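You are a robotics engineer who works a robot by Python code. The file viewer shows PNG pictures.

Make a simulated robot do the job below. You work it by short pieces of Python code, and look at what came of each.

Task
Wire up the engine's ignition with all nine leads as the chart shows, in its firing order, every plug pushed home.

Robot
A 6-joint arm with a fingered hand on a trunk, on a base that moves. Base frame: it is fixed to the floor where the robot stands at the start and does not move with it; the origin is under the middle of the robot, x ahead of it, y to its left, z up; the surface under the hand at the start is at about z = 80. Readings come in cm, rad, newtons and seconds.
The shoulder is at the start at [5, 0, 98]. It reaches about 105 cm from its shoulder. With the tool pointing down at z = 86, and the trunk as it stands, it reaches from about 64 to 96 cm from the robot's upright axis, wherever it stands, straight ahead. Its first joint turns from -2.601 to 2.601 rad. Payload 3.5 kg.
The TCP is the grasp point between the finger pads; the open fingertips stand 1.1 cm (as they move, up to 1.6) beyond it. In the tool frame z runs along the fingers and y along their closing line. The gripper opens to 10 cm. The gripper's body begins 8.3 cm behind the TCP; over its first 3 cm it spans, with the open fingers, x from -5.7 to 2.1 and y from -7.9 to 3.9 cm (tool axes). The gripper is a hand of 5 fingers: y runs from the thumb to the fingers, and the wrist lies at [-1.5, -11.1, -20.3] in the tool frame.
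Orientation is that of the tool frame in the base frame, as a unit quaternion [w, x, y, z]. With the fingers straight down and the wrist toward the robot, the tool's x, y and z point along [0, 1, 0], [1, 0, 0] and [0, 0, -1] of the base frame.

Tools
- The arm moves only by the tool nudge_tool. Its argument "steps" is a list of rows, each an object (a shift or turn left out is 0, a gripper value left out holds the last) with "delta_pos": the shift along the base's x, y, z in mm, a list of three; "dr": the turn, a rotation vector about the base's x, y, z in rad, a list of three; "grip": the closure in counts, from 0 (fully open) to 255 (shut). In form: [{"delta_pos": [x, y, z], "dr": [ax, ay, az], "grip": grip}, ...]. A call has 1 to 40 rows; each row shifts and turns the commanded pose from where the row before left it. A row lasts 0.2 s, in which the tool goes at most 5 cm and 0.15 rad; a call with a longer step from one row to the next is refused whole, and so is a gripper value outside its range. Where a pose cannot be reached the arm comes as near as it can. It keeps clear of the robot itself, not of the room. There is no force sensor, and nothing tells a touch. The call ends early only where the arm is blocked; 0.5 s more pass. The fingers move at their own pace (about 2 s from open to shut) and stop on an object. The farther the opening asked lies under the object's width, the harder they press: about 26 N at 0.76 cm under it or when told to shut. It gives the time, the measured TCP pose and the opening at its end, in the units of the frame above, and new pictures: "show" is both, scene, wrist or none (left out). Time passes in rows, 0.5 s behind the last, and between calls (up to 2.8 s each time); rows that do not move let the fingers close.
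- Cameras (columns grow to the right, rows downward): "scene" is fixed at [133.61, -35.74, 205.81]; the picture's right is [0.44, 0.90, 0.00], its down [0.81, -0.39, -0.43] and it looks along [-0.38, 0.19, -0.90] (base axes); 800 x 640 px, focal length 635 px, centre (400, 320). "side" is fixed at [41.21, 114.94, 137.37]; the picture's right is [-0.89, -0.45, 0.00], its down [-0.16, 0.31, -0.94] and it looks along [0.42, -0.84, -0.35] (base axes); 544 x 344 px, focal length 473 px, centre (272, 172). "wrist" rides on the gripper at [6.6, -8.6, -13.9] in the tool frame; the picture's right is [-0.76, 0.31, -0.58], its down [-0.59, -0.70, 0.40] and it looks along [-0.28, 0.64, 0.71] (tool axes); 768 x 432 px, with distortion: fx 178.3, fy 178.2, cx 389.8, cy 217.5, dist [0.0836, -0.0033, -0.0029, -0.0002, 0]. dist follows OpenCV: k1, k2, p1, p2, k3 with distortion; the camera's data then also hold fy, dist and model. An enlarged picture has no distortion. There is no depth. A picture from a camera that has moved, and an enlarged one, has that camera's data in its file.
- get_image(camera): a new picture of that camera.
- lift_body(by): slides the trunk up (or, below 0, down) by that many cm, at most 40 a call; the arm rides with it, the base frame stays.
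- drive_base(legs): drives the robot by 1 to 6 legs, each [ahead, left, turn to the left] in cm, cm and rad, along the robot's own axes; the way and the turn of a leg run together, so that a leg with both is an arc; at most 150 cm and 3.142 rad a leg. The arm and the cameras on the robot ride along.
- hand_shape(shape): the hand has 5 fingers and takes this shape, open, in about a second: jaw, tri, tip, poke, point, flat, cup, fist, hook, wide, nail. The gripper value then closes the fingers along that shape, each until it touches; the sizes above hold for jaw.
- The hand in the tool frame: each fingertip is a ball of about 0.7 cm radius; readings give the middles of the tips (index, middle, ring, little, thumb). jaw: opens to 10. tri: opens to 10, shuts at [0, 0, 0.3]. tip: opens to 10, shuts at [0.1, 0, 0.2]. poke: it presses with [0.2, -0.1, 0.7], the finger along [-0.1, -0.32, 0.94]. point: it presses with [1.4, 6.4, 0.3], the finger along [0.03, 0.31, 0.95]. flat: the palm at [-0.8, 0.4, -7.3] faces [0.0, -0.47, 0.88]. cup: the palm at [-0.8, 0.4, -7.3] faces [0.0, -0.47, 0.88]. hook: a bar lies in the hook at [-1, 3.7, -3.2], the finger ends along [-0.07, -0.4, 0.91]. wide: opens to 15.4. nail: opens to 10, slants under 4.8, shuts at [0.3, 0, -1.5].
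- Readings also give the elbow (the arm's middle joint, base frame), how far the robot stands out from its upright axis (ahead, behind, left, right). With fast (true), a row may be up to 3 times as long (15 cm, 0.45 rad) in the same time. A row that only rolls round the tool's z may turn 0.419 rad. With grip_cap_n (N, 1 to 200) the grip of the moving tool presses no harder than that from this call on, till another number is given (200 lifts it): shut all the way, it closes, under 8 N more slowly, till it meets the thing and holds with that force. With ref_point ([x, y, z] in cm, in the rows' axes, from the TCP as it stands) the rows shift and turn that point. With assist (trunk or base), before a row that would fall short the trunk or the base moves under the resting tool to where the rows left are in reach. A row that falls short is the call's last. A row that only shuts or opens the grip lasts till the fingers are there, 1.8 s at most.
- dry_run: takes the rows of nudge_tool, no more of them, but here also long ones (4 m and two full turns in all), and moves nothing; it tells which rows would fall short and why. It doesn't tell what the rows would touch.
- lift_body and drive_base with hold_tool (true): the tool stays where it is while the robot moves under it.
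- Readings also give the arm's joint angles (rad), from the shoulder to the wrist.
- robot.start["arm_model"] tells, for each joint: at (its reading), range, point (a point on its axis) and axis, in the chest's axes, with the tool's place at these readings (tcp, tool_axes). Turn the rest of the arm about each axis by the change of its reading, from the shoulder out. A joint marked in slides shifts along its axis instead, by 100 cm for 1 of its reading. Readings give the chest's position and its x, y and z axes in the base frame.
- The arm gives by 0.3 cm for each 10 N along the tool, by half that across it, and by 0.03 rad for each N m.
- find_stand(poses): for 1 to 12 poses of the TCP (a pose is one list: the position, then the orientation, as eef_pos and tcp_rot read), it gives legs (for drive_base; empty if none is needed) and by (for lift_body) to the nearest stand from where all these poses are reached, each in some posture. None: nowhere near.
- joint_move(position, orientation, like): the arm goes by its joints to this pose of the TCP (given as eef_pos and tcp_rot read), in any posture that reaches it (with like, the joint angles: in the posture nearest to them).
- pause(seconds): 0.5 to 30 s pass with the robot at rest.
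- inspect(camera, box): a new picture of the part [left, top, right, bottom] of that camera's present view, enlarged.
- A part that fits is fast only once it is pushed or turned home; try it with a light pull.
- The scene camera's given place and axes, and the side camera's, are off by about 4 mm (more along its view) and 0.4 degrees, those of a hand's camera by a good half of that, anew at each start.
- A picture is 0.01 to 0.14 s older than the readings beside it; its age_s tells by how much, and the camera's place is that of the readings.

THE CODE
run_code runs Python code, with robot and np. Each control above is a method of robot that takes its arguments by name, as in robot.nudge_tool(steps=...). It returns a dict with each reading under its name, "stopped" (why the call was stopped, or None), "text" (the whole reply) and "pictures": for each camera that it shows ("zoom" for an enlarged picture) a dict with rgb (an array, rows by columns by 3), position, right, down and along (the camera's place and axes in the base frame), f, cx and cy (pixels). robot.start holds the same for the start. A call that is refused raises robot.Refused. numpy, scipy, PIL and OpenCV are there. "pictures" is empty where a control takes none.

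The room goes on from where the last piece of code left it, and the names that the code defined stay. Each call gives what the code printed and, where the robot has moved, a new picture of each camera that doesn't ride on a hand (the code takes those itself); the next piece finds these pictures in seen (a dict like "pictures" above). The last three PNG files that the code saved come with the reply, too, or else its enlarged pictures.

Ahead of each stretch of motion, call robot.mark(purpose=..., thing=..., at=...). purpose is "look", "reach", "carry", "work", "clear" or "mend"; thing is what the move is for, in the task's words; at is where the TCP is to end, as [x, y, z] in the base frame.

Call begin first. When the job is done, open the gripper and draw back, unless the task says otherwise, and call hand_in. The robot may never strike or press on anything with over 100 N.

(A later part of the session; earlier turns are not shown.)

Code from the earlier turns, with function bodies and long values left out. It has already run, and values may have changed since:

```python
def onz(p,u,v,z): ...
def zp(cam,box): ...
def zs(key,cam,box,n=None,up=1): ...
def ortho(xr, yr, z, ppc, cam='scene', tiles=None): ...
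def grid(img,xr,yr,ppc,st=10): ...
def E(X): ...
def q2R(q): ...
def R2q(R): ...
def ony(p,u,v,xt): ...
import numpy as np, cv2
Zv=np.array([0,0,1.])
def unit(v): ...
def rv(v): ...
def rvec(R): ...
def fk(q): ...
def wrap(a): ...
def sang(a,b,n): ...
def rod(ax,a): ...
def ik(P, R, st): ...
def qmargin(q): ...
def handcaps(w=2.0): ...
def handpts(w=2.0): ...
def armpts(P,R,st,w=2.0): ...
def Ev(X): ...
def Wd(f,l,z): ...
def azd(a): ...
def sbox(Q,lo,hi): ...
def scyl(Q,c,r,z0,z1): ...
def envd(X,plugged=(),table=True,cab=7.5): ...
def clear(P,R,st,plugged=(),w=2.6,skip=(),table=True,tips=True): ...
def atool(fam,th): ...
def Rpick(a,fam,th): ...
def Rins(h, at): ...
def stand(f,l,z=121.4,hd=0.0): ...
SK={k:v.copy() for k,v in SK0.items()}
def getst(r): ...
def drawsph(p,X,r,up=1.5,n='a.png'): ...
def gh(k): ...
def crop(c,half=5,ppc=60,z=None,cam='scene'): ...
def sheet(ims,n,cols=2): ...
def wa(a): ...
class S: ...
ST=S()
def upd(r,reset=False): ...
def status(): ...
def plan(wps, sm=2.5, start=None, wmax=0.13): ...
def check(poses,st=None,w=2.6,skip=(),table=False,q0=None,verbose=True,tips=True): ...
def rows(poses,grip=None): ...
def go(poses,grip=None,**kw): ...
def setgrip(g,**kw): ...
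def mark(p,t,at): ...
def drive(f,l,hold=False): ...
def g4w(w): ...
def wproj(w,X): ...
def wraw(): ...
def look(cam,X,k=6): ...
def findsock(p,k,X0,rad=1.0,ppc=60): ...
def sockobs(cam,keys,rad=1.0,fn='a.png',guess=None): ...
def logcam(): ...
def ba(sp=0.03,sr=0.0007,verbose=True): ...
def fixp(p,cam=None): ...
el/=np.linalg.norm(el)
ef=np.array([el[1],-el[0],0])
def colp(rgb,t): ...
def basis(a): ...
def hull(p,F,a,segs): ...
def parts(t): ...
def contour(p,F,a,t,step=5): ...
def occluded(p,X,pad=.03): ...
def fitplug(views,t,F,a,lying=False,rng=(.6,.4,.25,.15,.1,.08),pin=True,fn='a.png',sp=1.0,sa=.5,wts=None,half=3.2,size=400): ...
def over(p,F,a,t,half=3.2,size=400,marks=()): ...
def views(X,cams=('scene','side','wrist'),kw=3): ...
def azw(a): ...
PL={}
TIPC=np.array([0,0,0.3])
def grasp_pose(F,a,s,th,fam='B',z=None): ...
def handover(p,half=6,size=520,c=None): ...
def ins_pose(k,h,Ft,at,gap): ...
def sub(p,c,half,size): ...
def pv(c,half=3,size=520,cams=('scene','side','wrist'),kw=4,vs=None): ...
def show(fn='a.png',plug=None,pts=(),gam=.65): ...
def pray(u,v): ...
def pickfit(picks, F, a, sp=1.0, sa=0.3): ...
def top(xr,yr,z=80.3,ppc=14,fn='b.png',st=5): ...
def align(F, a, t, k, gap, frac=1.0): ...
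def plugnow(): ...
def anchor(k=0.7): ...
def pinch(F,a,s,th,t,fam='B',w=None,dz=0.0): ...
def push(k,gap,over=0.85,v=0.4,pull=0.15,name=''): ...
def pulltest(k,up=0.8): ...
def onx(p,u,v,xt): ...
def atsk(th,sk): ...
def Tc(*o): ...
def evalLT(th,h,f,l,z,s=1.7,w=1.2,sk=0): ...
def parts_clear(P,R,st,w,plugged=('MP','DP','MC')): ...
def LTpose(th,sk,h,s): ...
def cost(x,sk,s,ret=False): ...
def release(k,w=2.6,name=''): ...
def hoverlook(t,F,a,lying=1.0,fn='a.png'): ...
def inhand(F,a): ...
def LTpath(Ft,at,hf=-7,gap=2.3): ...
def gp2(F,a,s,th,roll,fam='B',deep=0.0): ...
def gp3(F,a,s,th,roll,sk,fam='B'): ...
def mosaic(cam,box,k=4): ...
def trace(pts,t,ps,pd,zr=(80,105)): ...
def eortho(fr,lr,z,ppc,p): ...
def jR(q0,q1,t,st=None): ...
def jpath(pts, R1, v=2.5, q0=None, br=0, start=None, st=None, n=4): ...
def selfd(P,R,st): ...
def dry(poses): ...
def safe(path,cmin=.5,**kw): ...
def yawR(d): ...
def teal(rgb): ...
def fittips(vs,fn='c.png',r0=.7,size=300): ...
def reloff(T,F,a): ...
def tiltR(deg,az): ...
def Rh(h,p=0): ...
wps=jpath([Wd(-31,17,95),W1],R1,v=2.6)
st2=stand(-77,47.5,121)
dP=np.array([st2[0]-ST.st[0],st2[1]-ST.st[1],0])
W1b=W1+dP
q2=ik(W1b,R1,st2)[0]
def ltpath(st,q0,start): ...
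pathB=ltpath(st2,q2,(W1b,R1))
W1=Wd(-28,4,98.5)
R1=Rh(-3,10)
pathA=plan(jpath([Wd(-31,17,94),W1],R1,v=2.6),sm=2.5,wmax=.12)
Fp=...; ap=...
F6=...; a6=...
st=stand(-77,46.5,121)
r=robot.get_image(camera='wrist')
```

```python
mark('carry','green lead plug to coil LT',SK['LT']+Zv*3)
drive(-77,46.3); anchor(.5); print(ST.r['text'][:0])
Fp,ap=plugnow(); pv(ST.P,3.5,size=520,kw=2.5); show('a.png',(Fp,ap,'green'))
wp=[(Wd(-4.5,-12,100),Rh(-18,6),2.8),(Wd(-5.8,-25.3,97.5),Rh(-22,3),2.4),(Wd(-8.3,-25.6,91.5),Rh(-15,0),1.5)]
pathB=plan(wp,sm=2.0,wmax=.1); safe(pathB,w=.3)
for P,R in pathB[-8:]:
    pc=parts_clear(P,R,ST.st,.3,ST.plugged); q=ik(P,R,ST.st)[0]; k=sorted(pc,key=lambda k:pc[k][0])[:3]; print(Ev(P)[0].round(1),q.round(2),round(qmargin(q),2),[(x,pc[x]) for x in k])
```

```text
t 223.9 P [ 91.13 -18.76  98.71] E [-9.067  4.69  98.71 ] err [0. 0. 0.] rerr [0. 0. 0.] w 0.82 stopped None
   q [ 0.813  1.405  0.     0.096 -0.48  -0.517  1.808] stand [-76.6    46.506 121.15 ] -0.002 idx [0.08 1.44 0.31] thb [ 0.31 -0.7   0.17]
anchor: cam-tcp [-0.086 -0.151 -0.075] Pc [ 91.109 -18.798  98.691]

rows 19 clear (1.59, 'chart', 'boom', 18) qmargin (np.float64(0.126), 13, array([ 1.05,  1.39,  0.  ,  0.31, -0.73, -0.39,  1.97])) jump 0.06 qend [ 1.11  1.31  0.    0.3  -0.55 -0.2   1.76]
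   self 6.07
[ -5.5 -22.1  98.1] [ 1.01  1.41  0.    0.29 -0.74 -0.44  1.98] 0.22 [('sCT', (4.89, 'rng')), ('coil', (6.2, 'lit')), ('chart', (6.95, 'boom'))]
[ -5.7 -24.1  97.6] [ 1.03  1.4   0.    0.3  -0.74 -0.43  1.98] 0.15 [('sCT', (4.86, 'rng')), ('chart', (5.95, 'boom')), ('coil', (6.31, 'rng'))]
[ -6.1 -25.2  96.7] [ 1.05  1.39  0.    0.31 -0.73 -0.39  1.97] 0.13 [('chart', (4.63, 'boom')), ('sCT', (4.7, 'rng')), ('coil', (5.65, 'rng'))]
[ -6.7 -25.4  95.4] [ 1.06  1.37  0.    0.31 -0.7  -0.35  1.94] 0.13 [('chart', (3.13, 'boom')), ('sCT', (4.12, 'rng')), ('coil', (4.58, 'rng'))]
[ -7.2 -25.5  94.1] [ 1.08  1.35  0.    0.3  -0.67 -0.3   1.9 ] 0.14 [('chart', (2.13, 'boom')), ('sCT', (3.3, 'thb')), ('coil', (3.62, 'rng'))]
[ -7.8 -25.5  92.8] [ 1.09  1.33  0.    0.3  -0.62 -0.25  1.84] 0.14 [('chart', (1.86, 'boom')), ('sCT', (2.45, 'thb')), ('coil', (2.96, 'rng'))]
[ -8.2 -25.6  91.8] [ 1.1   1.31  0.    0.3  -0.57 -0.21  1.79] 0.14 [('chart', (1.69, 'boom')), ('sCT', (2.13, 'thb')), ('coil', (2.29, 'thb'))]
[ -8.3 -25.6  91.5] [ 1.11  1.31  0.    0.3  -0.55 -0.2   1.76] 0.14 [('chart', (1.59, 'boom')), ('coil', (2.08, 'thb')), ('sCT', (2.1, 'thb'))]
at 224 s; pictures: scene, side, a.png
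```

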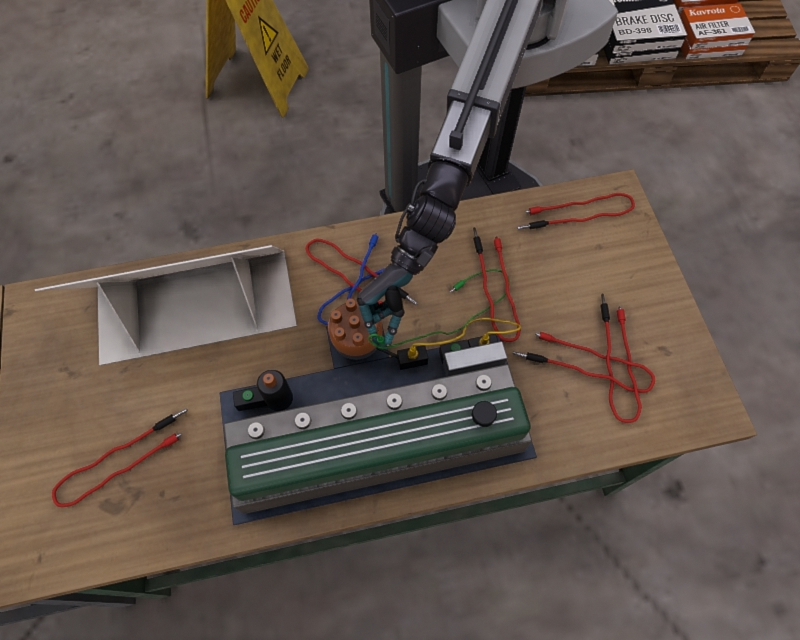

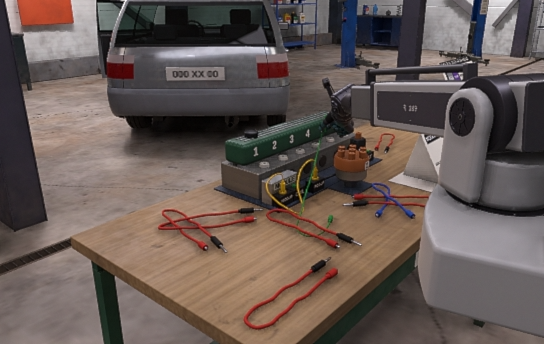

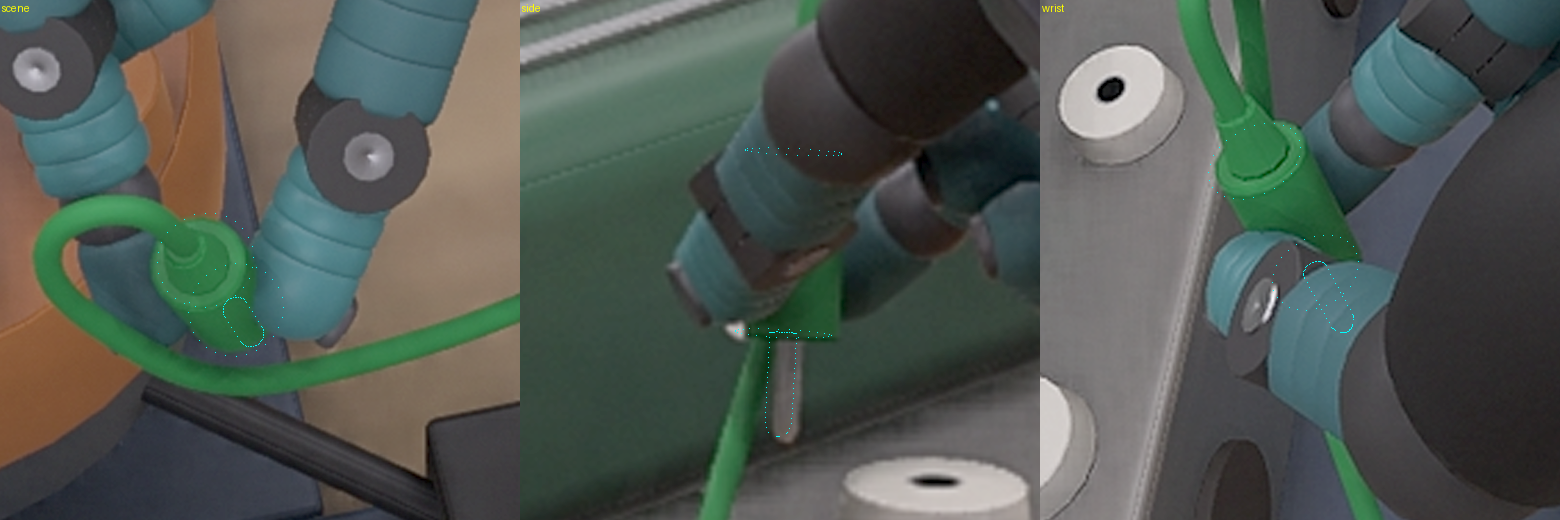

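```python
go(pathB); anchor(.5)
Fp,ap=plugnow(); pv((ST.P+SK['LT'])/2,6.5,size=520,kw=1.7); show('a.png',(Fp,ap,'green'),pts=[SK['LT']])
zs('x','scene',[220,200,420,420],'b.png')
```

```text
t 228.9 P [ 84.69 -48.43  91.63] E [ -8.384 -25.663  91.63 ] err [-0.097 -0.042  0.13 ] rerr [-0.002  0.001 -0.008] w 0.82 stopped None
   q [ 1.101  1.311  0.     0.304 -0.59  -0.206  1.81 ] stand [-76.649  46.412 120.91 ] -0.002 idx [0.08 1.44 0.31] thb [ 0.23 -0.67  0.19]
anchor: cam-tcp [ 0.154 -0.026 -0.149] Pc [ 84.777 -48.416  91.528]
at 229 s; pictures: scene, side, a.png, b.png
```

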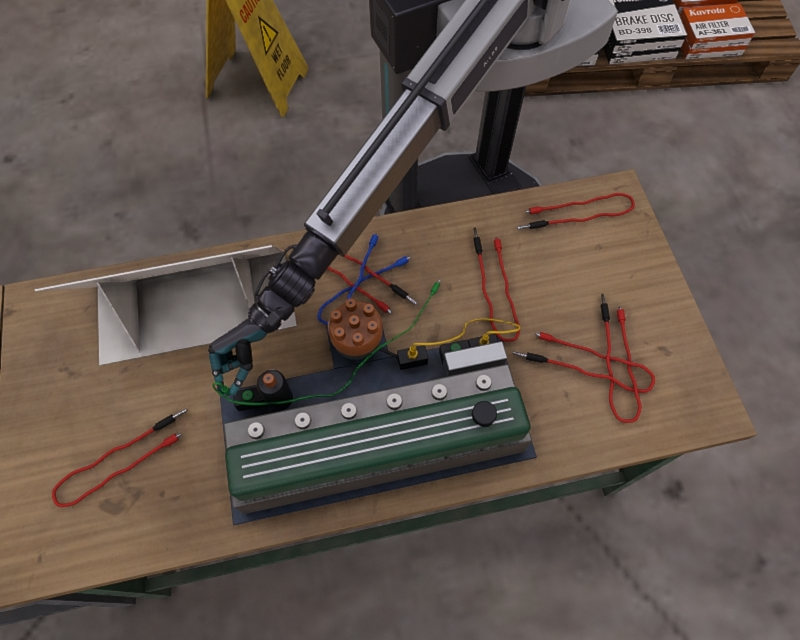

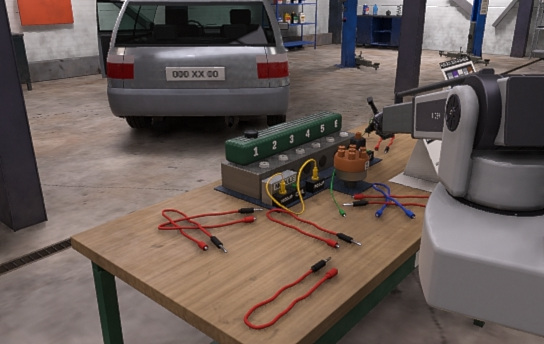

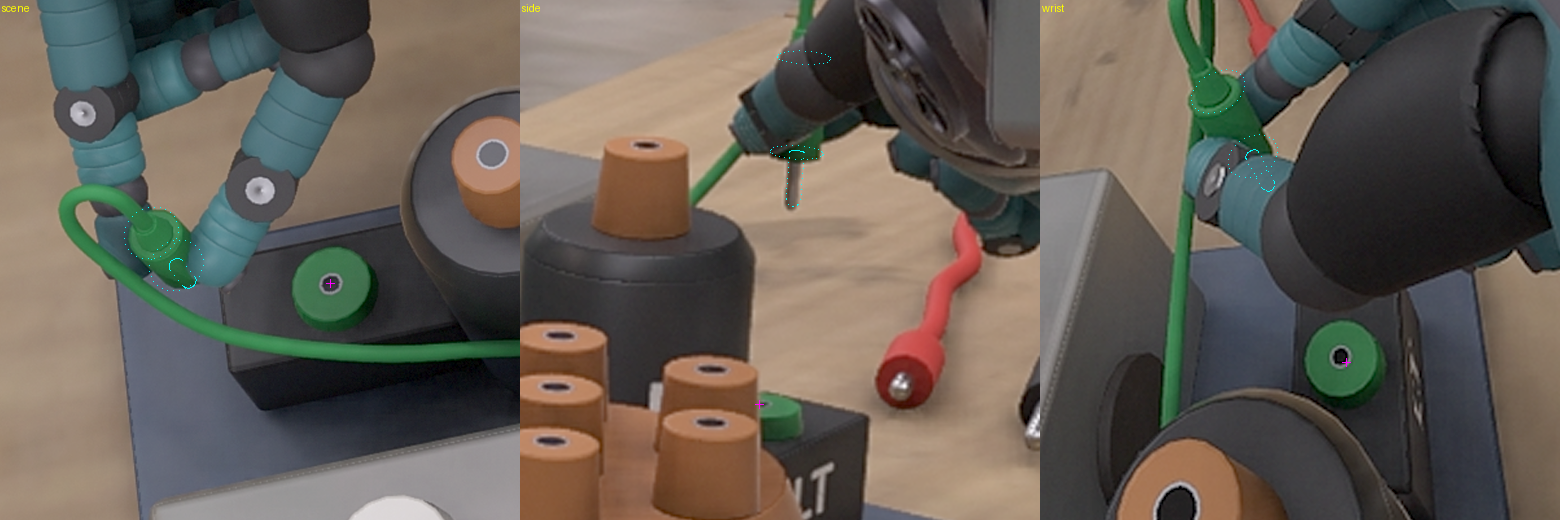

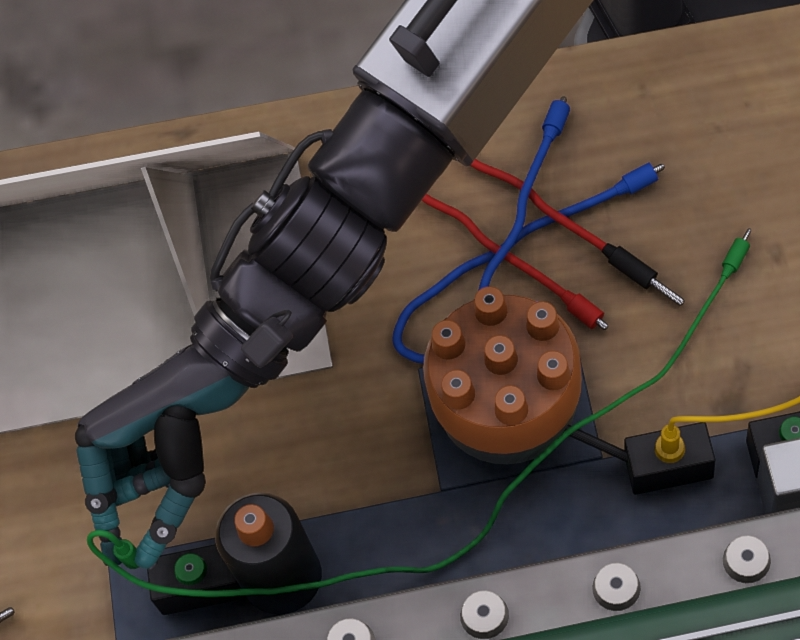

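```python
F6,a6=pickfit([(1.25,791,202),(0,795,154),(-2.45,154,231),(-3.35,137,213),(-2.45,1215,90),(-3.35,1200,65)],Fp,ap,sp=.2,sa=.1); inhand(F6,a6)
ST.Ft=ST.Rc.T@(F6-ST.Pc); ST.at=ST.Rc.T@a6; print(ST.Ft,ST.at)
Ph,Rh_=ins_pose('LT',-3,ST.Ft,ST.at,2.2); Ph=Ph-el*.5
Pm,Rm=ins_pose('LT',-9,ST.Ft,ST.at,3.3); Pm=Pm-el*1.3
path=plan([(Pm,Rm,.8),(Ph,Rh_,.5)],sm=1.5,wmax=.04); ok=safe(path,-.2,w=.1,skip=('sLT',))
for P,R in path:
    pc=parts_clear(P,R,ST.st,.1,ST.plugged); q=ik(P,R,ST.st)[0]; k=sorted(pc,key=lambda k:pc[k][0])[:3]; print(Ev(P)[0].round(1),q.round(2),round(qmargin(q),2),[(x,pc[x]) for x in k])
```

```text
resid [0.03, 0.05, 0.04, 0.16, 0.07, 0.09]
Ft [-0.642  0.19   0.736] at [-0.857 -0.091  0.508] theta 30.6 grip s 0.95 tips off axis [-0.015  0.109 -0.005]
[-0.705  0.244  0.691] [-0.857 -0.09   0.507]
rows 9 clear (0.3, 'coil', 'thb', 8) qmargin (np.float64(0.145), 8, array([ 1.17,  1.24,  0.  ,  0.3 ,  1.36, -0.18, -0.27])) jump 0.61 qend [ 1.17  1.24  0.    0.3   1.36 -0.18 -0.27]
   self 5.42
[ -8.4 -25.5  91.3] [ 1.11  1.31  0.    0.3  -0.54 -0.19  1.75] 0.15 [('chart', (1.57, 'boom')), ('coil', (1.96, 'thb')), ('sCT', (2.08, 'thb'))]
[ -8.5 -25.3  90.8] [ 1.11  1.3   0.    0.3  -0.45 -0.15  1.65] 0.15 [('chart', (1.35, 'boom')), ('coil', (1.5, 'thb')), ('sCT', (2.02, 'thb'))]
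[ -8.7 -25.1  90.2] [ 1.12  1.29  0.    0.3  -0.27 -0.11  1.45] 0.16 [('coil', (1.05, 'thb')), ('chart', (1.16, 'boom')), ('sCT', (2.11, 'thb'))]
[ -8.9 -24.8  89.7] [ 1.13  1.27  0.    0.3   0.08 -0.08  1.08] 0.16 [('coil', (0.74, 'thb')), ('chart', (0.84, 'boom')), ('sCT', (2.26, 'thb'))]
[ -9.1 -24.6  89.1] [ 1.14  1.26  0.    0.3   0.68 -0.07  0.46] 0.16 [('coil', (0.61, 'thb')), ('chart', (1.27, 'boom')), ('sCT', (2.43, 'thb'))]
[ -9.2 -24.3  88.7] [ 1.15  1.25  0.    0.3   1.1  -0.09  0.03] 0.16 [('coil', (0.55, 'thb')), ('chart', (1.48, 'boom')), ('sCT', (2.54, 'thb'))]
[ -9.2 -24.1  88.3] [ 1.16  1.25  0.    0.3   1.26 -0.13 -0.15] 0.15 [('coil', (0.46, 'thb')), ('chart', (1.08, 'boom')), ('sCT', (2.59, 'thb'))]
[ -9.2 -23.8  88. ] [ 1.16  1.25  0.    0.3   1.34 -0.16 -0.24] 0.15 [('coil', (0.35, 'thb')), ('chart', (0.73, 'boom')), ('sCT', (2.67, 'thb'))]
[ -9.2 -23.7  87.8] [ 1.17  1.24  0.    0.3   1.36 -0.18 -0.27] 0.14 [('coil', (0.3, 'thb')), ('chart', (0.61, 'boom')), ('sCT', (2.7, 'thb'))]
at 229 s; pictures: none, as the robot has not moved
```

```python
def insP(h,gap,dl=0,p=0,df=0):
    R=Rh(h,p); return SK['LT']+Zv*gap+el*dl+ef*df-R@ST.Ft,R
w1=insP(-11,3.4,-1.3,4,.4); w2=insP(-6,2.6,-.8,3.5,.3); w3=insP(-3,2.2,-.35)
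path=plan([(*w1,.8),(*w2,.4),(*w3,.3)],sm=1.5,wmax=.03); ok=safe(path,0.1,w=.1,skip=('sLT',))
for P,R in path:
    pc=parts_clear(P,R,ST.st,.1,ST.plugged); q=ik(P,R,ST.st)[0]; k=sorted(pc,key=lambda k:pc[k][0])[:3]; print(Ev(P)[0].round(1),q.round(2),round(qmargin(q),2),[(x,pc[x]) for x in k])
if ok:
    go(path); anchor(.5)
    Fp,ap=plugnow(); pv(SK['LT']+Zv*2+el*1,4,size=520,kw=2.2); show('a.png',(Fp,ap,'green'),pts=[SK['LT']])
    zs('x','scene',[230,210,363,316],'b.png')
```

```text
rows 12 clear (0.16, 'coil', 'thb', 5) qmargin (np.float64(0.144), 0, array([ 1.1 ,  1.31,  0.  ,  0.3 , -0.55, -0.2 ,  1.76])) jump 0.31 qend [ 1.16  1.24  0.    0.3   1.36 -0.18 -0.27]
   self 5.42
[ -8.3 -25.5  91.3] [ 1.1   1.31  0.    0.3  -0.55 -0.2   1.76] 0.14 [('chart', (1.63, 'boom')), ('coil', (1.97, 'thb')), ('sCT', (2.05, 'thb'))]
[ -8.4 -25.3  90.9] [ 1.11  1.3   0.    0.3  -0.49 -0.18  1.68] 0.15 [('coil', (1.5, 'thb')), ('chart', (1.57, 'boom')), ('sCT', (1.89, 'thb'))]
[ -8.5 -25.1  90.3] [ 1.11  1.3   0.    0.3  -0.41 -0.16  1.58] 0.15 [('coil', (1.02, 'thb')), ('chart', (1.51, 'boom')), ('sCT', (1.82, 'thb'))]
[ -8.6 -24.9  89.8] [ 1.12  1.29  0.    0.3  -0.31 -0.14  1.46] 0.15 [('coil', (0.61, 'thb')), ('chart', (1.48, 'boom')), ('sCT', (1.81, 'thb'))]
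[ -8.7 -24.6  89.3] [ 1.12  1.28  0.    0.3  -0.17 -0.12  1.29] 0.15 [('coil', (0.29, 'thb')), ('chart', (1.38, 'boom')), ('sCT', (1.83, 'thb'))]
[ -8.7 -24.4  88.9] [ 1.13  1.27  0.    0.3   0.06 -0.11  1.04] 0.15 [('coil', (0.16, 'thb')), ('chart', (1.12, 'boom')), ('sCT', (1.89, 'thb'))]
[ -8.8 -24.3  88.6] [ 1.13  1.27  0.    0.3   0.36 -0.12  0.74] 0.15 [('coil', (0.16, 'thb')), ('chart', (1.02, 'boom')), ('sCT', (1.99, 'thb'))]
[ -8.8 -24.1  88.4] [ 1.14  1.27  0.    0.3   0.63 -0.13  0.46] 0.15 [('coil', (0.17, 'thb')), ('chart', (1.15, 'boom')), ('sCT', (2.09, 'thb'))]
[ -8.9 -24.   88.2] [ 1.15  1.26  0.    0.3   0.88 -0.14  0.2 ] 0.15 [('coil', (0.18, 'thb')), ('chart', (1.24, 'boom')), ('sCT', (2.25, 'thb'))]
[ -9.1 -23.8  88. ] [ 1.16  1.25  0.    0.3   1.13 -0.15 -0.04] 0.15 [('coil', (0.2, 'thb')), ('chart', (1.0, 'boom')), ('sCT', (2.43, 'thb'))]
[ -9.2 -23.7  87.9] [ 1.16  1.25  0.    0.3   1.31 -0.17 -0.21] 0.15 [('coil', (0.18, 'thb')), ('chart', (0.79, 'boom')), ('sCT', (2.56, 'thb'))]
[ -9.2 -23.6  87.8] [ 1.16  1.24  0.    0.3   1.36 -0.18 -0.27] 0.15 [('coil', (0.17, 'thb')), ('chart', (0.71, 'boom')), ('sCT', (2.61, 'thb'))]
t 231.6 P [ 84.3  -46.26  87.88] E [ -9.271 -23.645  87.88 ] err [-0.058 -0.034  0.044] rerr [0.001 0.002 0.002] w 0.82 stopped None
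   q [ 1.166  1.244  0.     0.302  1.34  -0.178 -0.251] stand [-76.666  46.397 120.91 ] -0.002 idx [0.08 1.44 0.31] thb [ 0.23 -0.67  0.19]
anchor: cam-tcp [-0.094 -0.084 -0.097] Pc [ 84.306 -46.264  87.834]
at 232 s; pictures: scene, side, a.png, b.png
```

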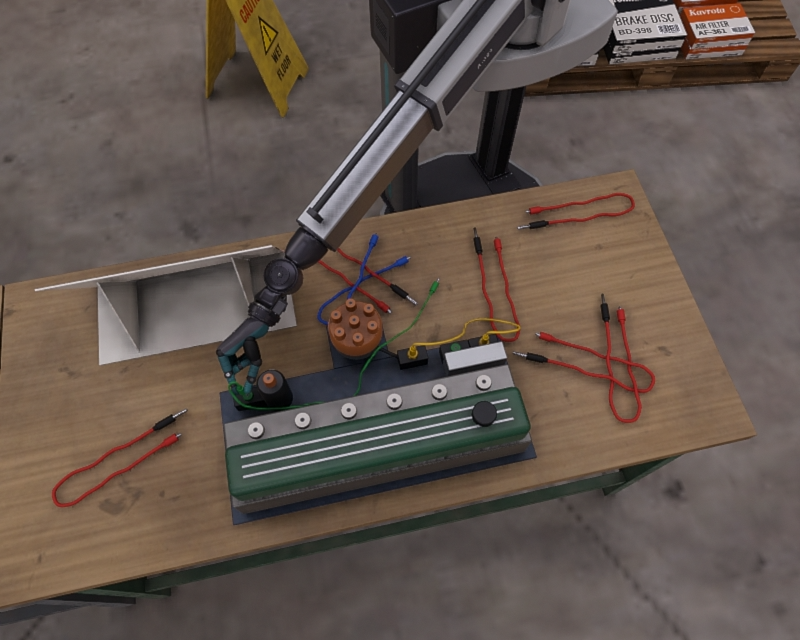

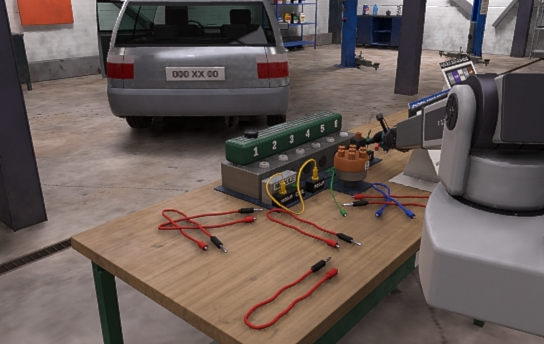

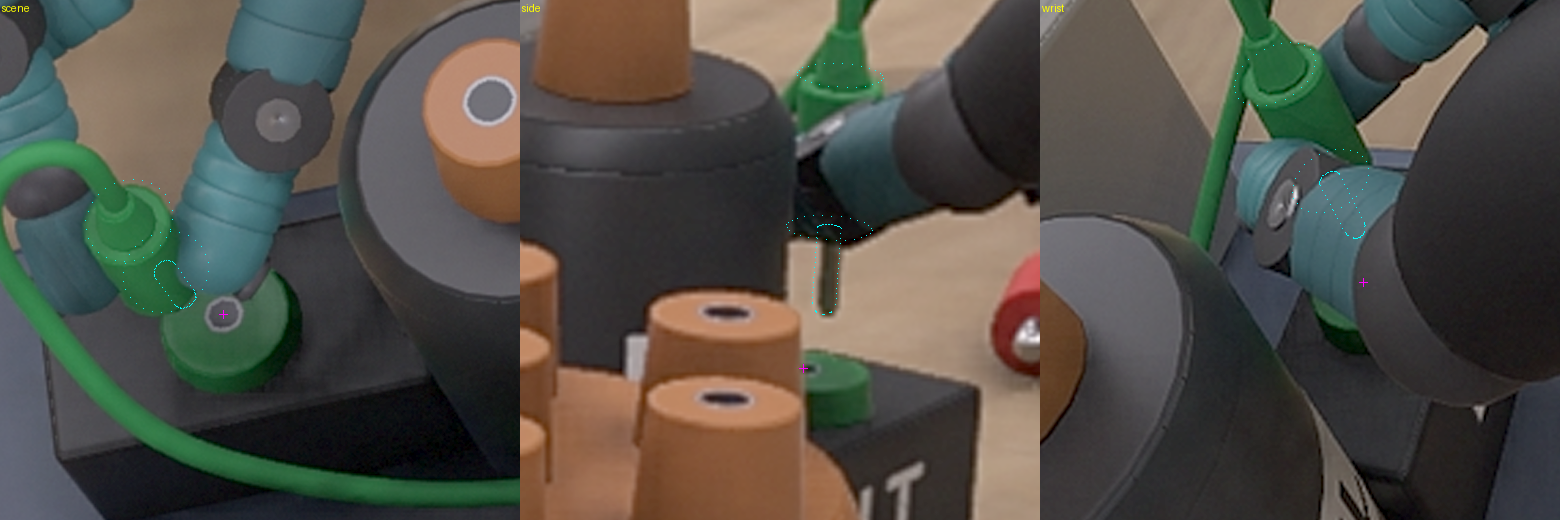

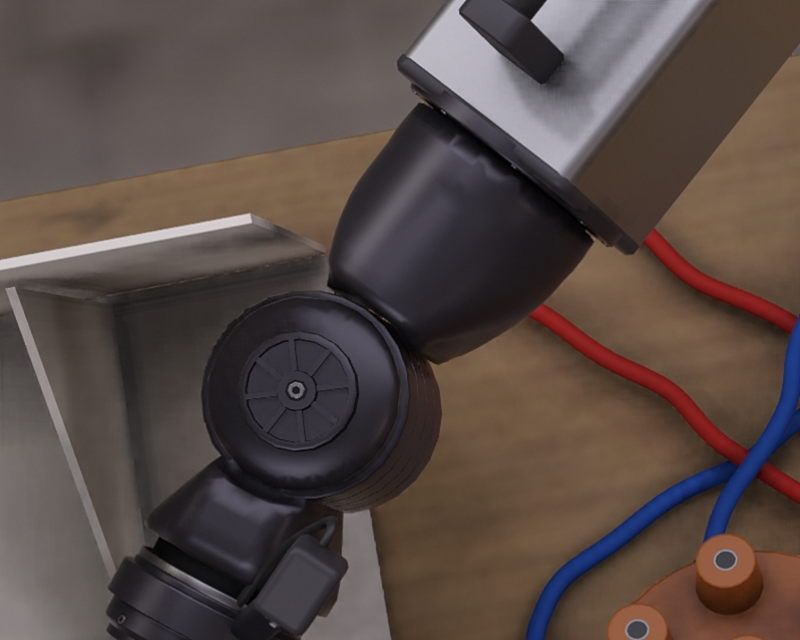

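```python
F6,a6=pickfit([(1.25,828,310),(None,831,245),(-3.35,851,33),(-2.45,841,85),(-2.45,128,226),(-3.35,117,207),(0,161,272),(-2.45,1280,72),(-3.35,1261,38)],Fp,ap,sp=.3,sa=.1); inhand(F6,a6)
tip=F6+1.4*a6; print('tip-socket (f,l,z)',Ev(tip)-Ev(SK['LT']),'tilt',a6@ef,a6@el)
P2,R2=align(F6,a6,'green','LT',0.25); pc=parts_clear(P2,R2,ST.st,.1,ST.plugged); print(pc['coil'],pc['chart'],ik(P2,R2,ST.st)[0].round(2))
go(plan([(P2,R2,.3)],sm=1.2,wmax=.03))
Fp,ap=plugnow(); pv(SK['LT']+Zv*1.6,3,size=520,kw=2.5); show('a.png',(Fp,ap,'green'),pts=[SK['LT']])
```

```text
resid [0.05, 0.02, 0.1, 0.02, 0.05, 0.07, 0.06, 0.09, 0.05]
Ft [-0.801  0.356  0.736] at [-0.857 -0.07   0.51 ] theta 30.7 grip s 1.07 tips off axis [ 0.039 -0.047  0.059]
tip-socket (f,l,z) [[-0.06  -0.542  0.618]] tilt 1.5806761459993564e-05 -0.018908256329284043
(-0.22, 'thb') (0.96, 'boom') [ 1.16  1.24  0.    0.3   1.3  -0.18 -0.19]
t 232.7 P [ 84.49 -45.79  87.45] E [ -9.197 -23.143  87.45 ] err [ 0.01   0.007 -0.024] rerr [ 0.001 -0.004 -0.001] w 0.82 stopped None
   q [ 1.161  1.239  0.     0.302  1.318 -0.182 -0.211] stand [-76.669  46.407 120.91 ] -0.002 idx [0.08 1.44 0.31] thb [ 0.23 -0.67  0.19]
at 233 s; pictures: scene, side, a.png
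```

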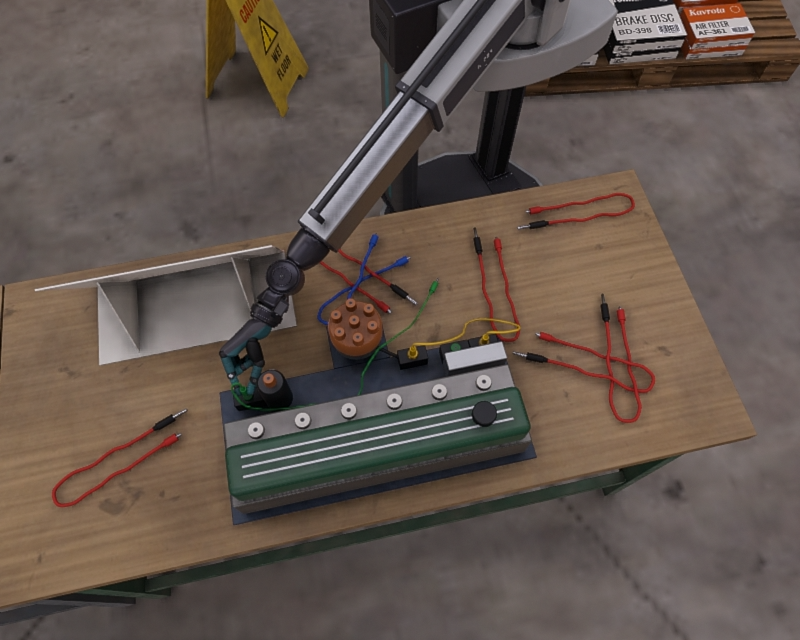

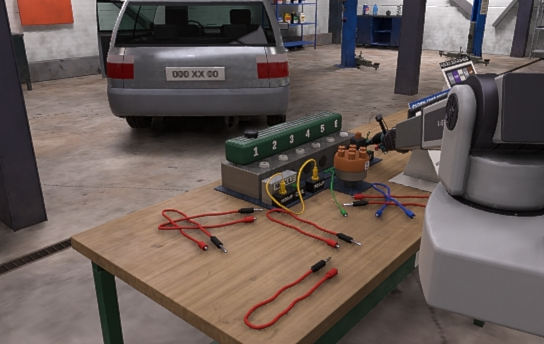

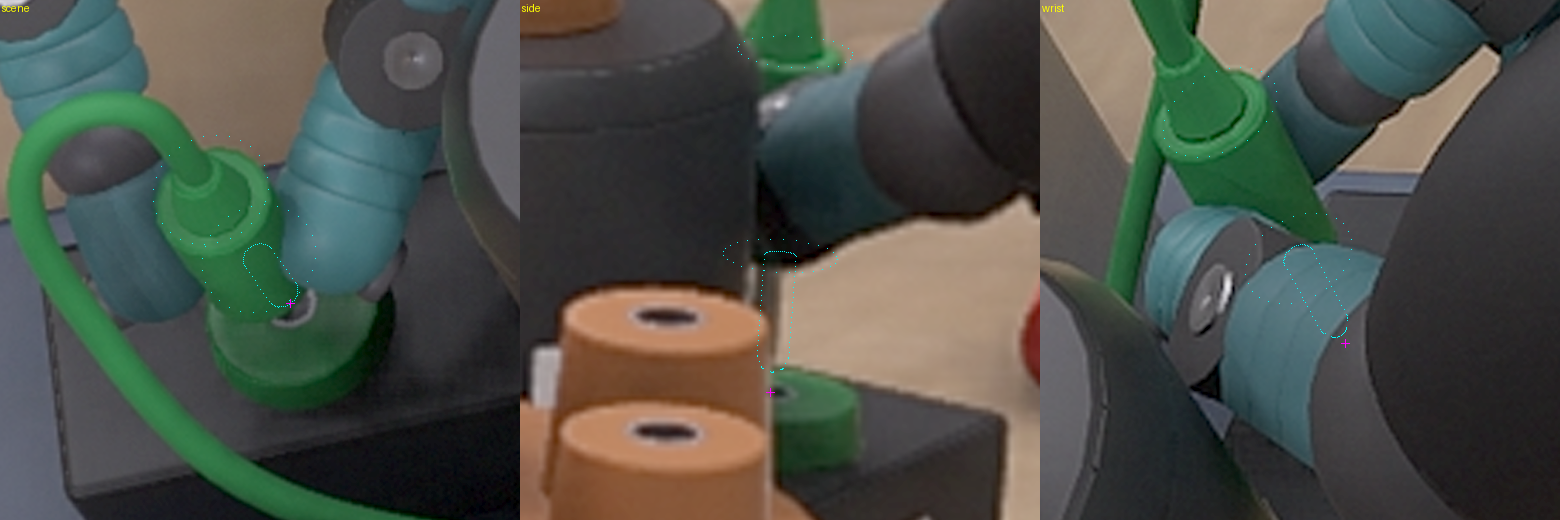

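```python
d=0.25+1.4+0.85; z0=ST.P[2]; Pa=ST.Pc-ef*.1-el*.03
mark('work','push green plug home in coil LT',Pa-Zv*d)
go(plan([(Pa-Zv*.1,None,.15),(Pa-Zv*d,None,.4)],sm=1.0)); print('travel',round(z0-ST.P[2],2),'needed',1.65)
ST.pushv=pv(SK['LT']+Zv*1.5,3,size=520,kw=2.5); show('a.png',(SK['LT'],-Zv,'green'))
```

```text
t 234.8 P [ 84.43 -45.62  85.58] E [ -9.295 -22.992  85.58 ] err [0.054 0.183 0.606] rerr [-0.005 -0.006 -0.002] w 0.83 stopped None
   q [ 1.162  1.215  0.     0.307  1.485 -0.176 -0.38 ] stand [-76.906  46.494 121.03 ] -0.002 idx [0.08 1.44 0.31] thb [ 0.36 -0.55  0.17]
travel 1.87 needed 1.65
at 235 s; pictures: scene, side, a.png
```

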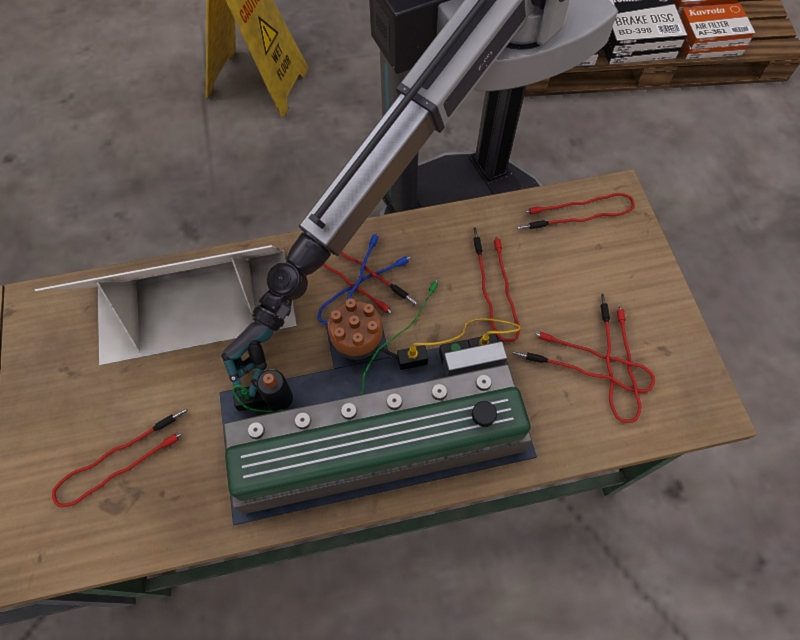

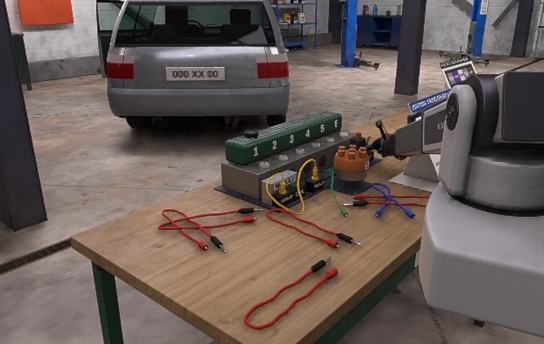

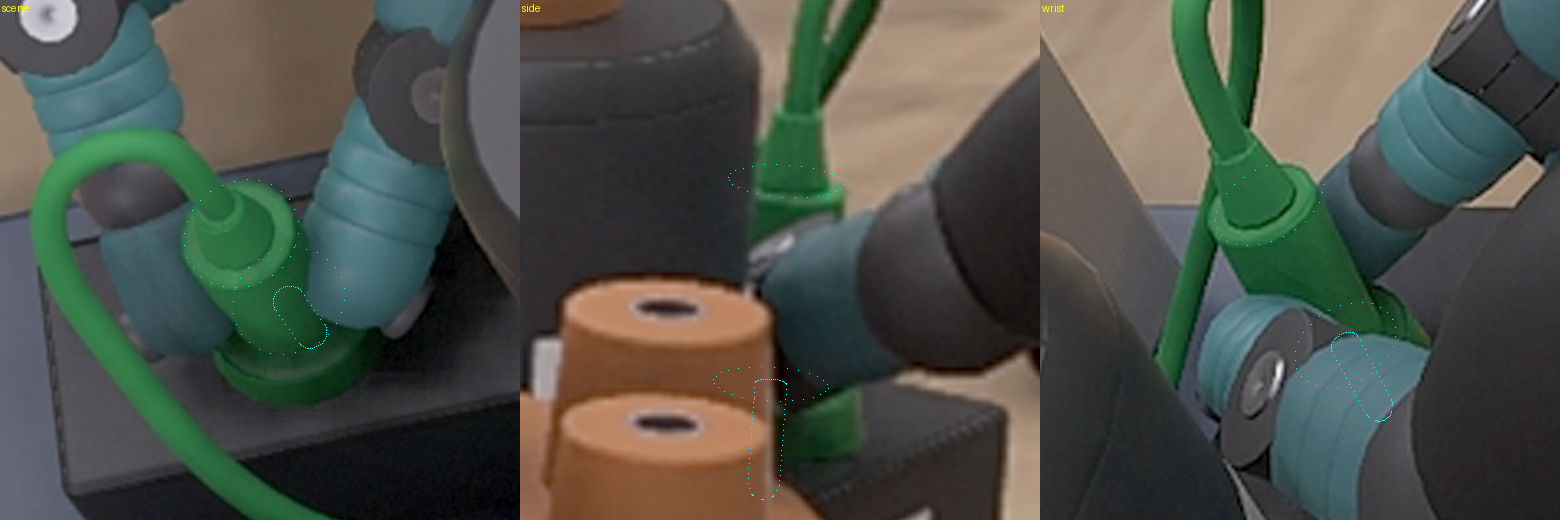

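```python
ST.pushv=pv(SK['LT']+Zv*1,2.6,cams=('side','scene'),size=390)
pulltest('LT',0.95)
sc=fixp(robot.get_image(camera='scene')['pictures']['scene'],'scene')
X1=onz(sc,436,282,80.5); X0=onz(sc,431,292,80.5); a0=unit(X1-X0)
Fg,ag,info,ims=fitplug(views(X1,cams=('scene','side')),'green',X1,a0,lying=.3,rng=(.8,.6,.4,.25,.15,.1,.08),fn='b.png',size=500); print(Fg,ag,Ev(Fg),'az engine',azw(ag)+13.7,info)
```

```text
t 236.0 P [ 84.24 -45.66  85.8 ] E [ -9.47  -23.075  85.8  ] err [-0.136  0.143 -0.124] rerr [ 0.002 -0.004  0.002] w 0.77 stopped None
   q [ 1.162  1.22   0.     0.305  1.422 -0.178 -0.318] stand [-76.794  46.459 120.9  ] -0.002 idx [0.08 1.44 0.31] thb [ 0.19 -0.72  0.24]
rose 0.22
[76.545  0.165 80.573] [-0.609  0.793  0.03 ] [[-27.676  19.676  80.573]] az engine 141.23806652706023 [('scene', 42, 0.018), ('side', 24, 0.019)]
at 236 s; pictures: scene, side, a.png, b.png
```

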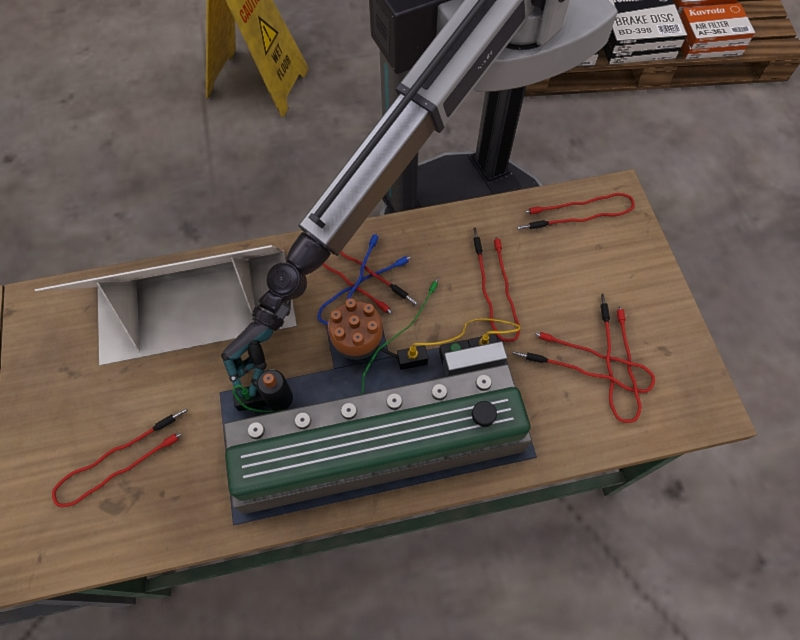

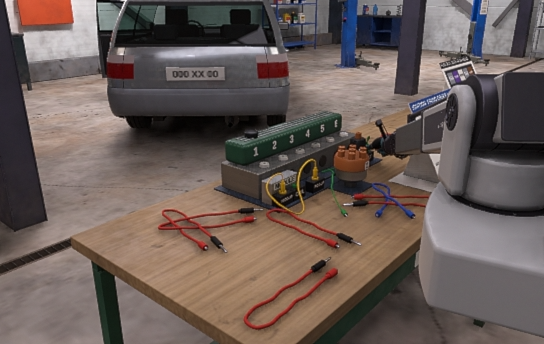

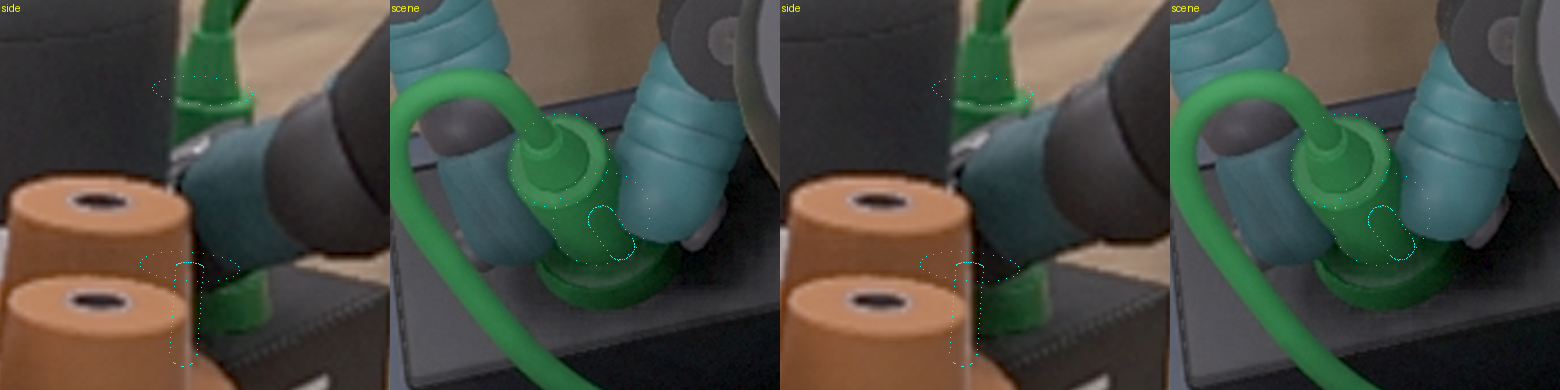

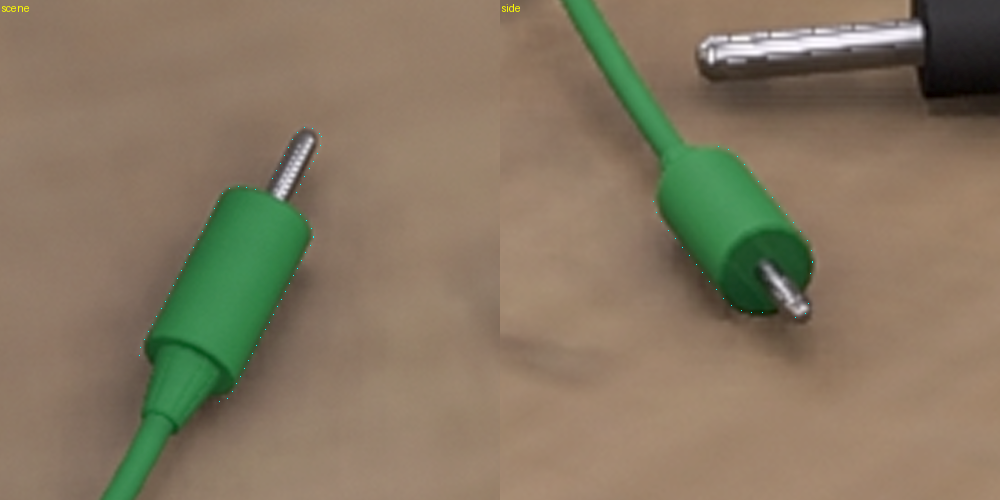

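```python
PL['G2']=(Fg,ag)
def bestq(P,R,st,neg=True):
    q=ik(P,R,st)[0]; return q,qmargin(q),selfd(P,R,st)
for f,l in ((-76.7,46.4),(-82,30),(-82,20),(-82,10),(-88,10),(-88,0)):
    st=stand(f,l,121)
    for fam in 'A':
        for th in (20,30,40,48):
            P,R=grasp_pose(Fg,ag,1.3,th,fam); q,m,sd=bestq(P,R,st); c=clear(P,R,st,ST.plugged,w=2.3,table=False)
            o=[]
            for h in (-15,0,15):
                Ri=Rins(h,atool(fam,th-4)); Pi=SK['MC']+Zv*1.3-Ri@TIPC; qi,mi,sdi=bestq(Pi,Ri,st); ci=clear(Pi,Ri,st,ST.plugged,w=1.0,skip=('sMC','boxes')); o.append((h,qi[4:].round(1).tolist(),round(float(mi),2),round(sdi,1),ci))
            print((f,l),fam,th,q[3:].round(2),round(m,2),'self',round(sd,1),c); 
            if th in (30,40): [print('        ',x) for x in o]
```

```text
(-76.7, 46.4) A 20 [ 0.18  0.62 -1.65 -1.61] 0.36 self -1.7 (4.05, 'sT5', 'fln')
(-76.7, 46.4) A 30 [ 0.22  0.62 -1.78 -1.51] 0.23 self -3.0 (1.19, 'sT5', 'fln')
         (-15, [1.4, -1.0, 3.1], -0.13, 5.6, (0.71, 'module', 'idx'))
         (0, [1.3, -1.3, 3.1], -0.09, 5.4, (0.89, 'module', 'thb'))
         (15, [1.2, -1.6, 3.0], -0.04, 5.3, (0.55, 'module', 'thb'))
(-76.7, 46.4) A 40 [ 0.25  0.63 -1.9  -1.41] 0.11 self -4.4 (-1.53, 'dist', 'fln')
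         (-15, [1.2, -1.1, -2.9], 0.1, 5.0, (0.72, 'module', 'idx'))
         (0, [1.1, -1.3, -3.0], 0.01, 5.0, (0.89, 'module', 'thb'))
         (15, [1.1, -1.6, -3.1], -0.08, 5.0, (0.55, 'module', 'thb'))
(-76.7, 46.4) A 48 [ 0.28  0.66 -1.99 -1.32] 0.01 self -5.0 (-3.88, 'dist', 'fln')
(-82, 30) A 20 [ 0.13  0.71 -1.47 -1.42] 0.54 self -1.2 (4.05, 'sT5', 'fln')
(-82, 30) A 30 [ 0.17  0.73 -1.6  -1.33] 0.4 self -1.8 (1.19, 'sT5', 'fln')
         (-15, [1.5, -0.7, 3.1], -0.13, 5.7, (0.71, 'module', 'idx'))
         (0, [1.4, -1.0, 3.1], -0.13, 5.6, (0.89, 'module', 'thb'))
         (15, [1.3, -1.3, 3.1], -0.09, 5.4, (0.55, 'module', 'thb'))
(-82, 30) A 40 [ 0.2   0.77 -1.73 -1.24] 0.28 self -2.7 (-1.53, 'dist', 'fln')
         (-15, [1.3, -0.8, -2.8], 0.2, 5.1, (0.72, 'module', 'idx'))
         (0, [1.2, -1.1, -2.9], 0.1, 5.0, (0.89, 'module', 'thb'))
         (15, [1.1, -1.3, -3.0], 0.01, 5.0, (0.55, 'module', 'thb'))
(-82, 30) A 48 [ 0.23  0.8  -1.82 -1.17] 0.18 self -3.0 (-3.88, 'dist', 'fln')
(-82, 20) A 20 [ 0.09  0.75 -1.35 -1.32] 0.47 self -0.6 (4.05, 'sT5', 'fln')
(-82, 20) A 30 [ 0.13  0.79 -1.48 -1.24] 0.51 self -1.3 (1.19, 'sT5', 'fln')
         (-15, [1.7, -0.6, 3.1], -0.09, 5.8, (0.71, 'module', 'idx'))
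         (0, [1.5, -0.9, 3.1], -0.13, 5.7, (0.89, 'module', 'thb'))
         (15, [1.3, -1.2, 3.1], -0.11, 5.5, (0.55, 'module', 'thb'))
(-82, 20) A 40 [ 0.16  0.83 -1.61 -1.16] 0.4 self -1.7 (-1.53, 'dist', 'fln')
         (-15, [1.3, -0.6, -2.8], 0.25, 5.2, (0.72, 'module', 'idx'))
         (0, [1.2, -0.9, -2.9], 0.14, 5.1, (0.89, 'module', 'thb'))
         (15, [1.2, -1.2, -2.9], 0.05, 5.0, (0.55, 'module', 'thb'))
(-82, 20) A 48 [ 0.19  0.88 -1.71 -1.1 ] 0.3 self -1.9 (-3.88, 'dist', 'fln')
(-82, 10) A 20 [ 0.07  0.79 -1.21 -1.21] 0.37 self 0.6 (4.05, 'sT5', 'fln')
(-82, 10) A 30 [ 0.11  0.85 -1.35 -1.14] 0.49 self -0.1 (0.81, 'sT1', 'boom')
         (-15, [1.8, -0.4, 3.0], -0.01, 5.8, (0.71, 'module', 'idx'))
         (0, [1.6, -0.7, 3.1], -0.12, 5.7, (0.89, 'module', 'thb'))
         (15, [1.4, -1.0, 3.1], -0.13, 5.6, (0.55, 'module', 'thb'))
(-82, 10) A 40 [ 0.14  0.9  -1.48 -1.08] 0.47 self -0.7 (-1.53, 'dist', 'fln')
         (-15, [1.3, -0.4, -2.7], 0.28, 5.3, (0.72, 'module', 'idx'))
         (0, [1.3, -0.7, -2.8], 0.2, 5.1, (0.89, 'module', 'thb'))
         (15, [1.2, -1.0, -2.9], 0.11, 5.0, (0.55, 'module', 'thb'))
(-82, 10) A 48 [ 0.16  0.95 -1.58 -1.02] 0.43 self -1.1 (-3.88, 'dist', 'fln')
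(-88, 10) A 20 [ 0.13  0.79 -1.23 -1.17] 0.54 self 0.6 (3.96, 'sT1', 'boom')
(-88, 10) A 30 [ 0.16  0.84 -1.37 -1.11] 0.53 self -0.0 (0.7, 'sT1', 'boom')
         (-15, [1.7, -0.4, -3.1], -0.14, 5.7, (0.71, 'module', 'idx'))
         (0, [1.5, -0.7, -3.1], -0.09, 5.6, (0.89, 'module', 'thb'))
         (15, [1.4, -1.0, -3.1], -0.11, 5.5, (0.55, 'module', 'thb'))
(-88, 10) A 40 [ 0.19  0.91 -1.49 -1.04] 0.51 self -0.6 (-1.53, 'dist', 'fln')
         (-15, [1.2, -0.4, -2.6], 0.43, 5.2, (0.72, 'module', 'idx'))
         (0, [1.2, -0.7, -2.7], 0.26, 5.0, (0.89, 'module', 'thb'))
         (15, [1.2, -1.0, -2.9], 0.15, 5.0, (0.55, 'module', 'thb'))
(-88, 10) A 48 [ 0.21  0.96 -1.59 -0.98] 0.42 self -1.0 (-3.88, 'dist', 'fln')
(-88, 0) A 20 [ 0.13  0.8  -1.11 -1.04] 0.54 self 2.2 (3.72, 'sT1', 'boom')
(-88, 0) A 30 [ 0.15  0.88 -1.25 -1.  ] 0.52 self 1.5 (0.38, 'sT1', 'boom')
         (-15, [1.9, -0.2, 3.0], -0.05, 5.8, (0.71, 'module', 'idx'))
         (0, [1.6, -0.5, -3.1], -0.07, 5.7, (0.89, 'module', 'thb'))
         (15, [1.4, -0.8, -3.1], -0.08, 5.5, (0.55, 'module', 'thb'))
(-88, 0) A 40 [ 0.18  0.96 -1.37 -0.95] 0.5 self 0.8 (-1.53, 'dist', 'fln')
         (-15, [1.1, -0.3, -2.4], 0.54, 5.2, (0.72, 'module', 'idx'))
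         (0, [1.2, -0.6, -2.6], 0.35, 5.1, (0.89, 'module', 'thb'))
         (15, [1.2, -0.9, -2.8], 0.22, 5.0, (0.55, 'module', 'thb'))
(-88, 0) A 48 [ 0.21  1.02 -1.46 -0.91] 0.48 self 0.4 (-3.88, 'dist', 'fln')
at 236 s; pictures: none, as the robot has not moved
```

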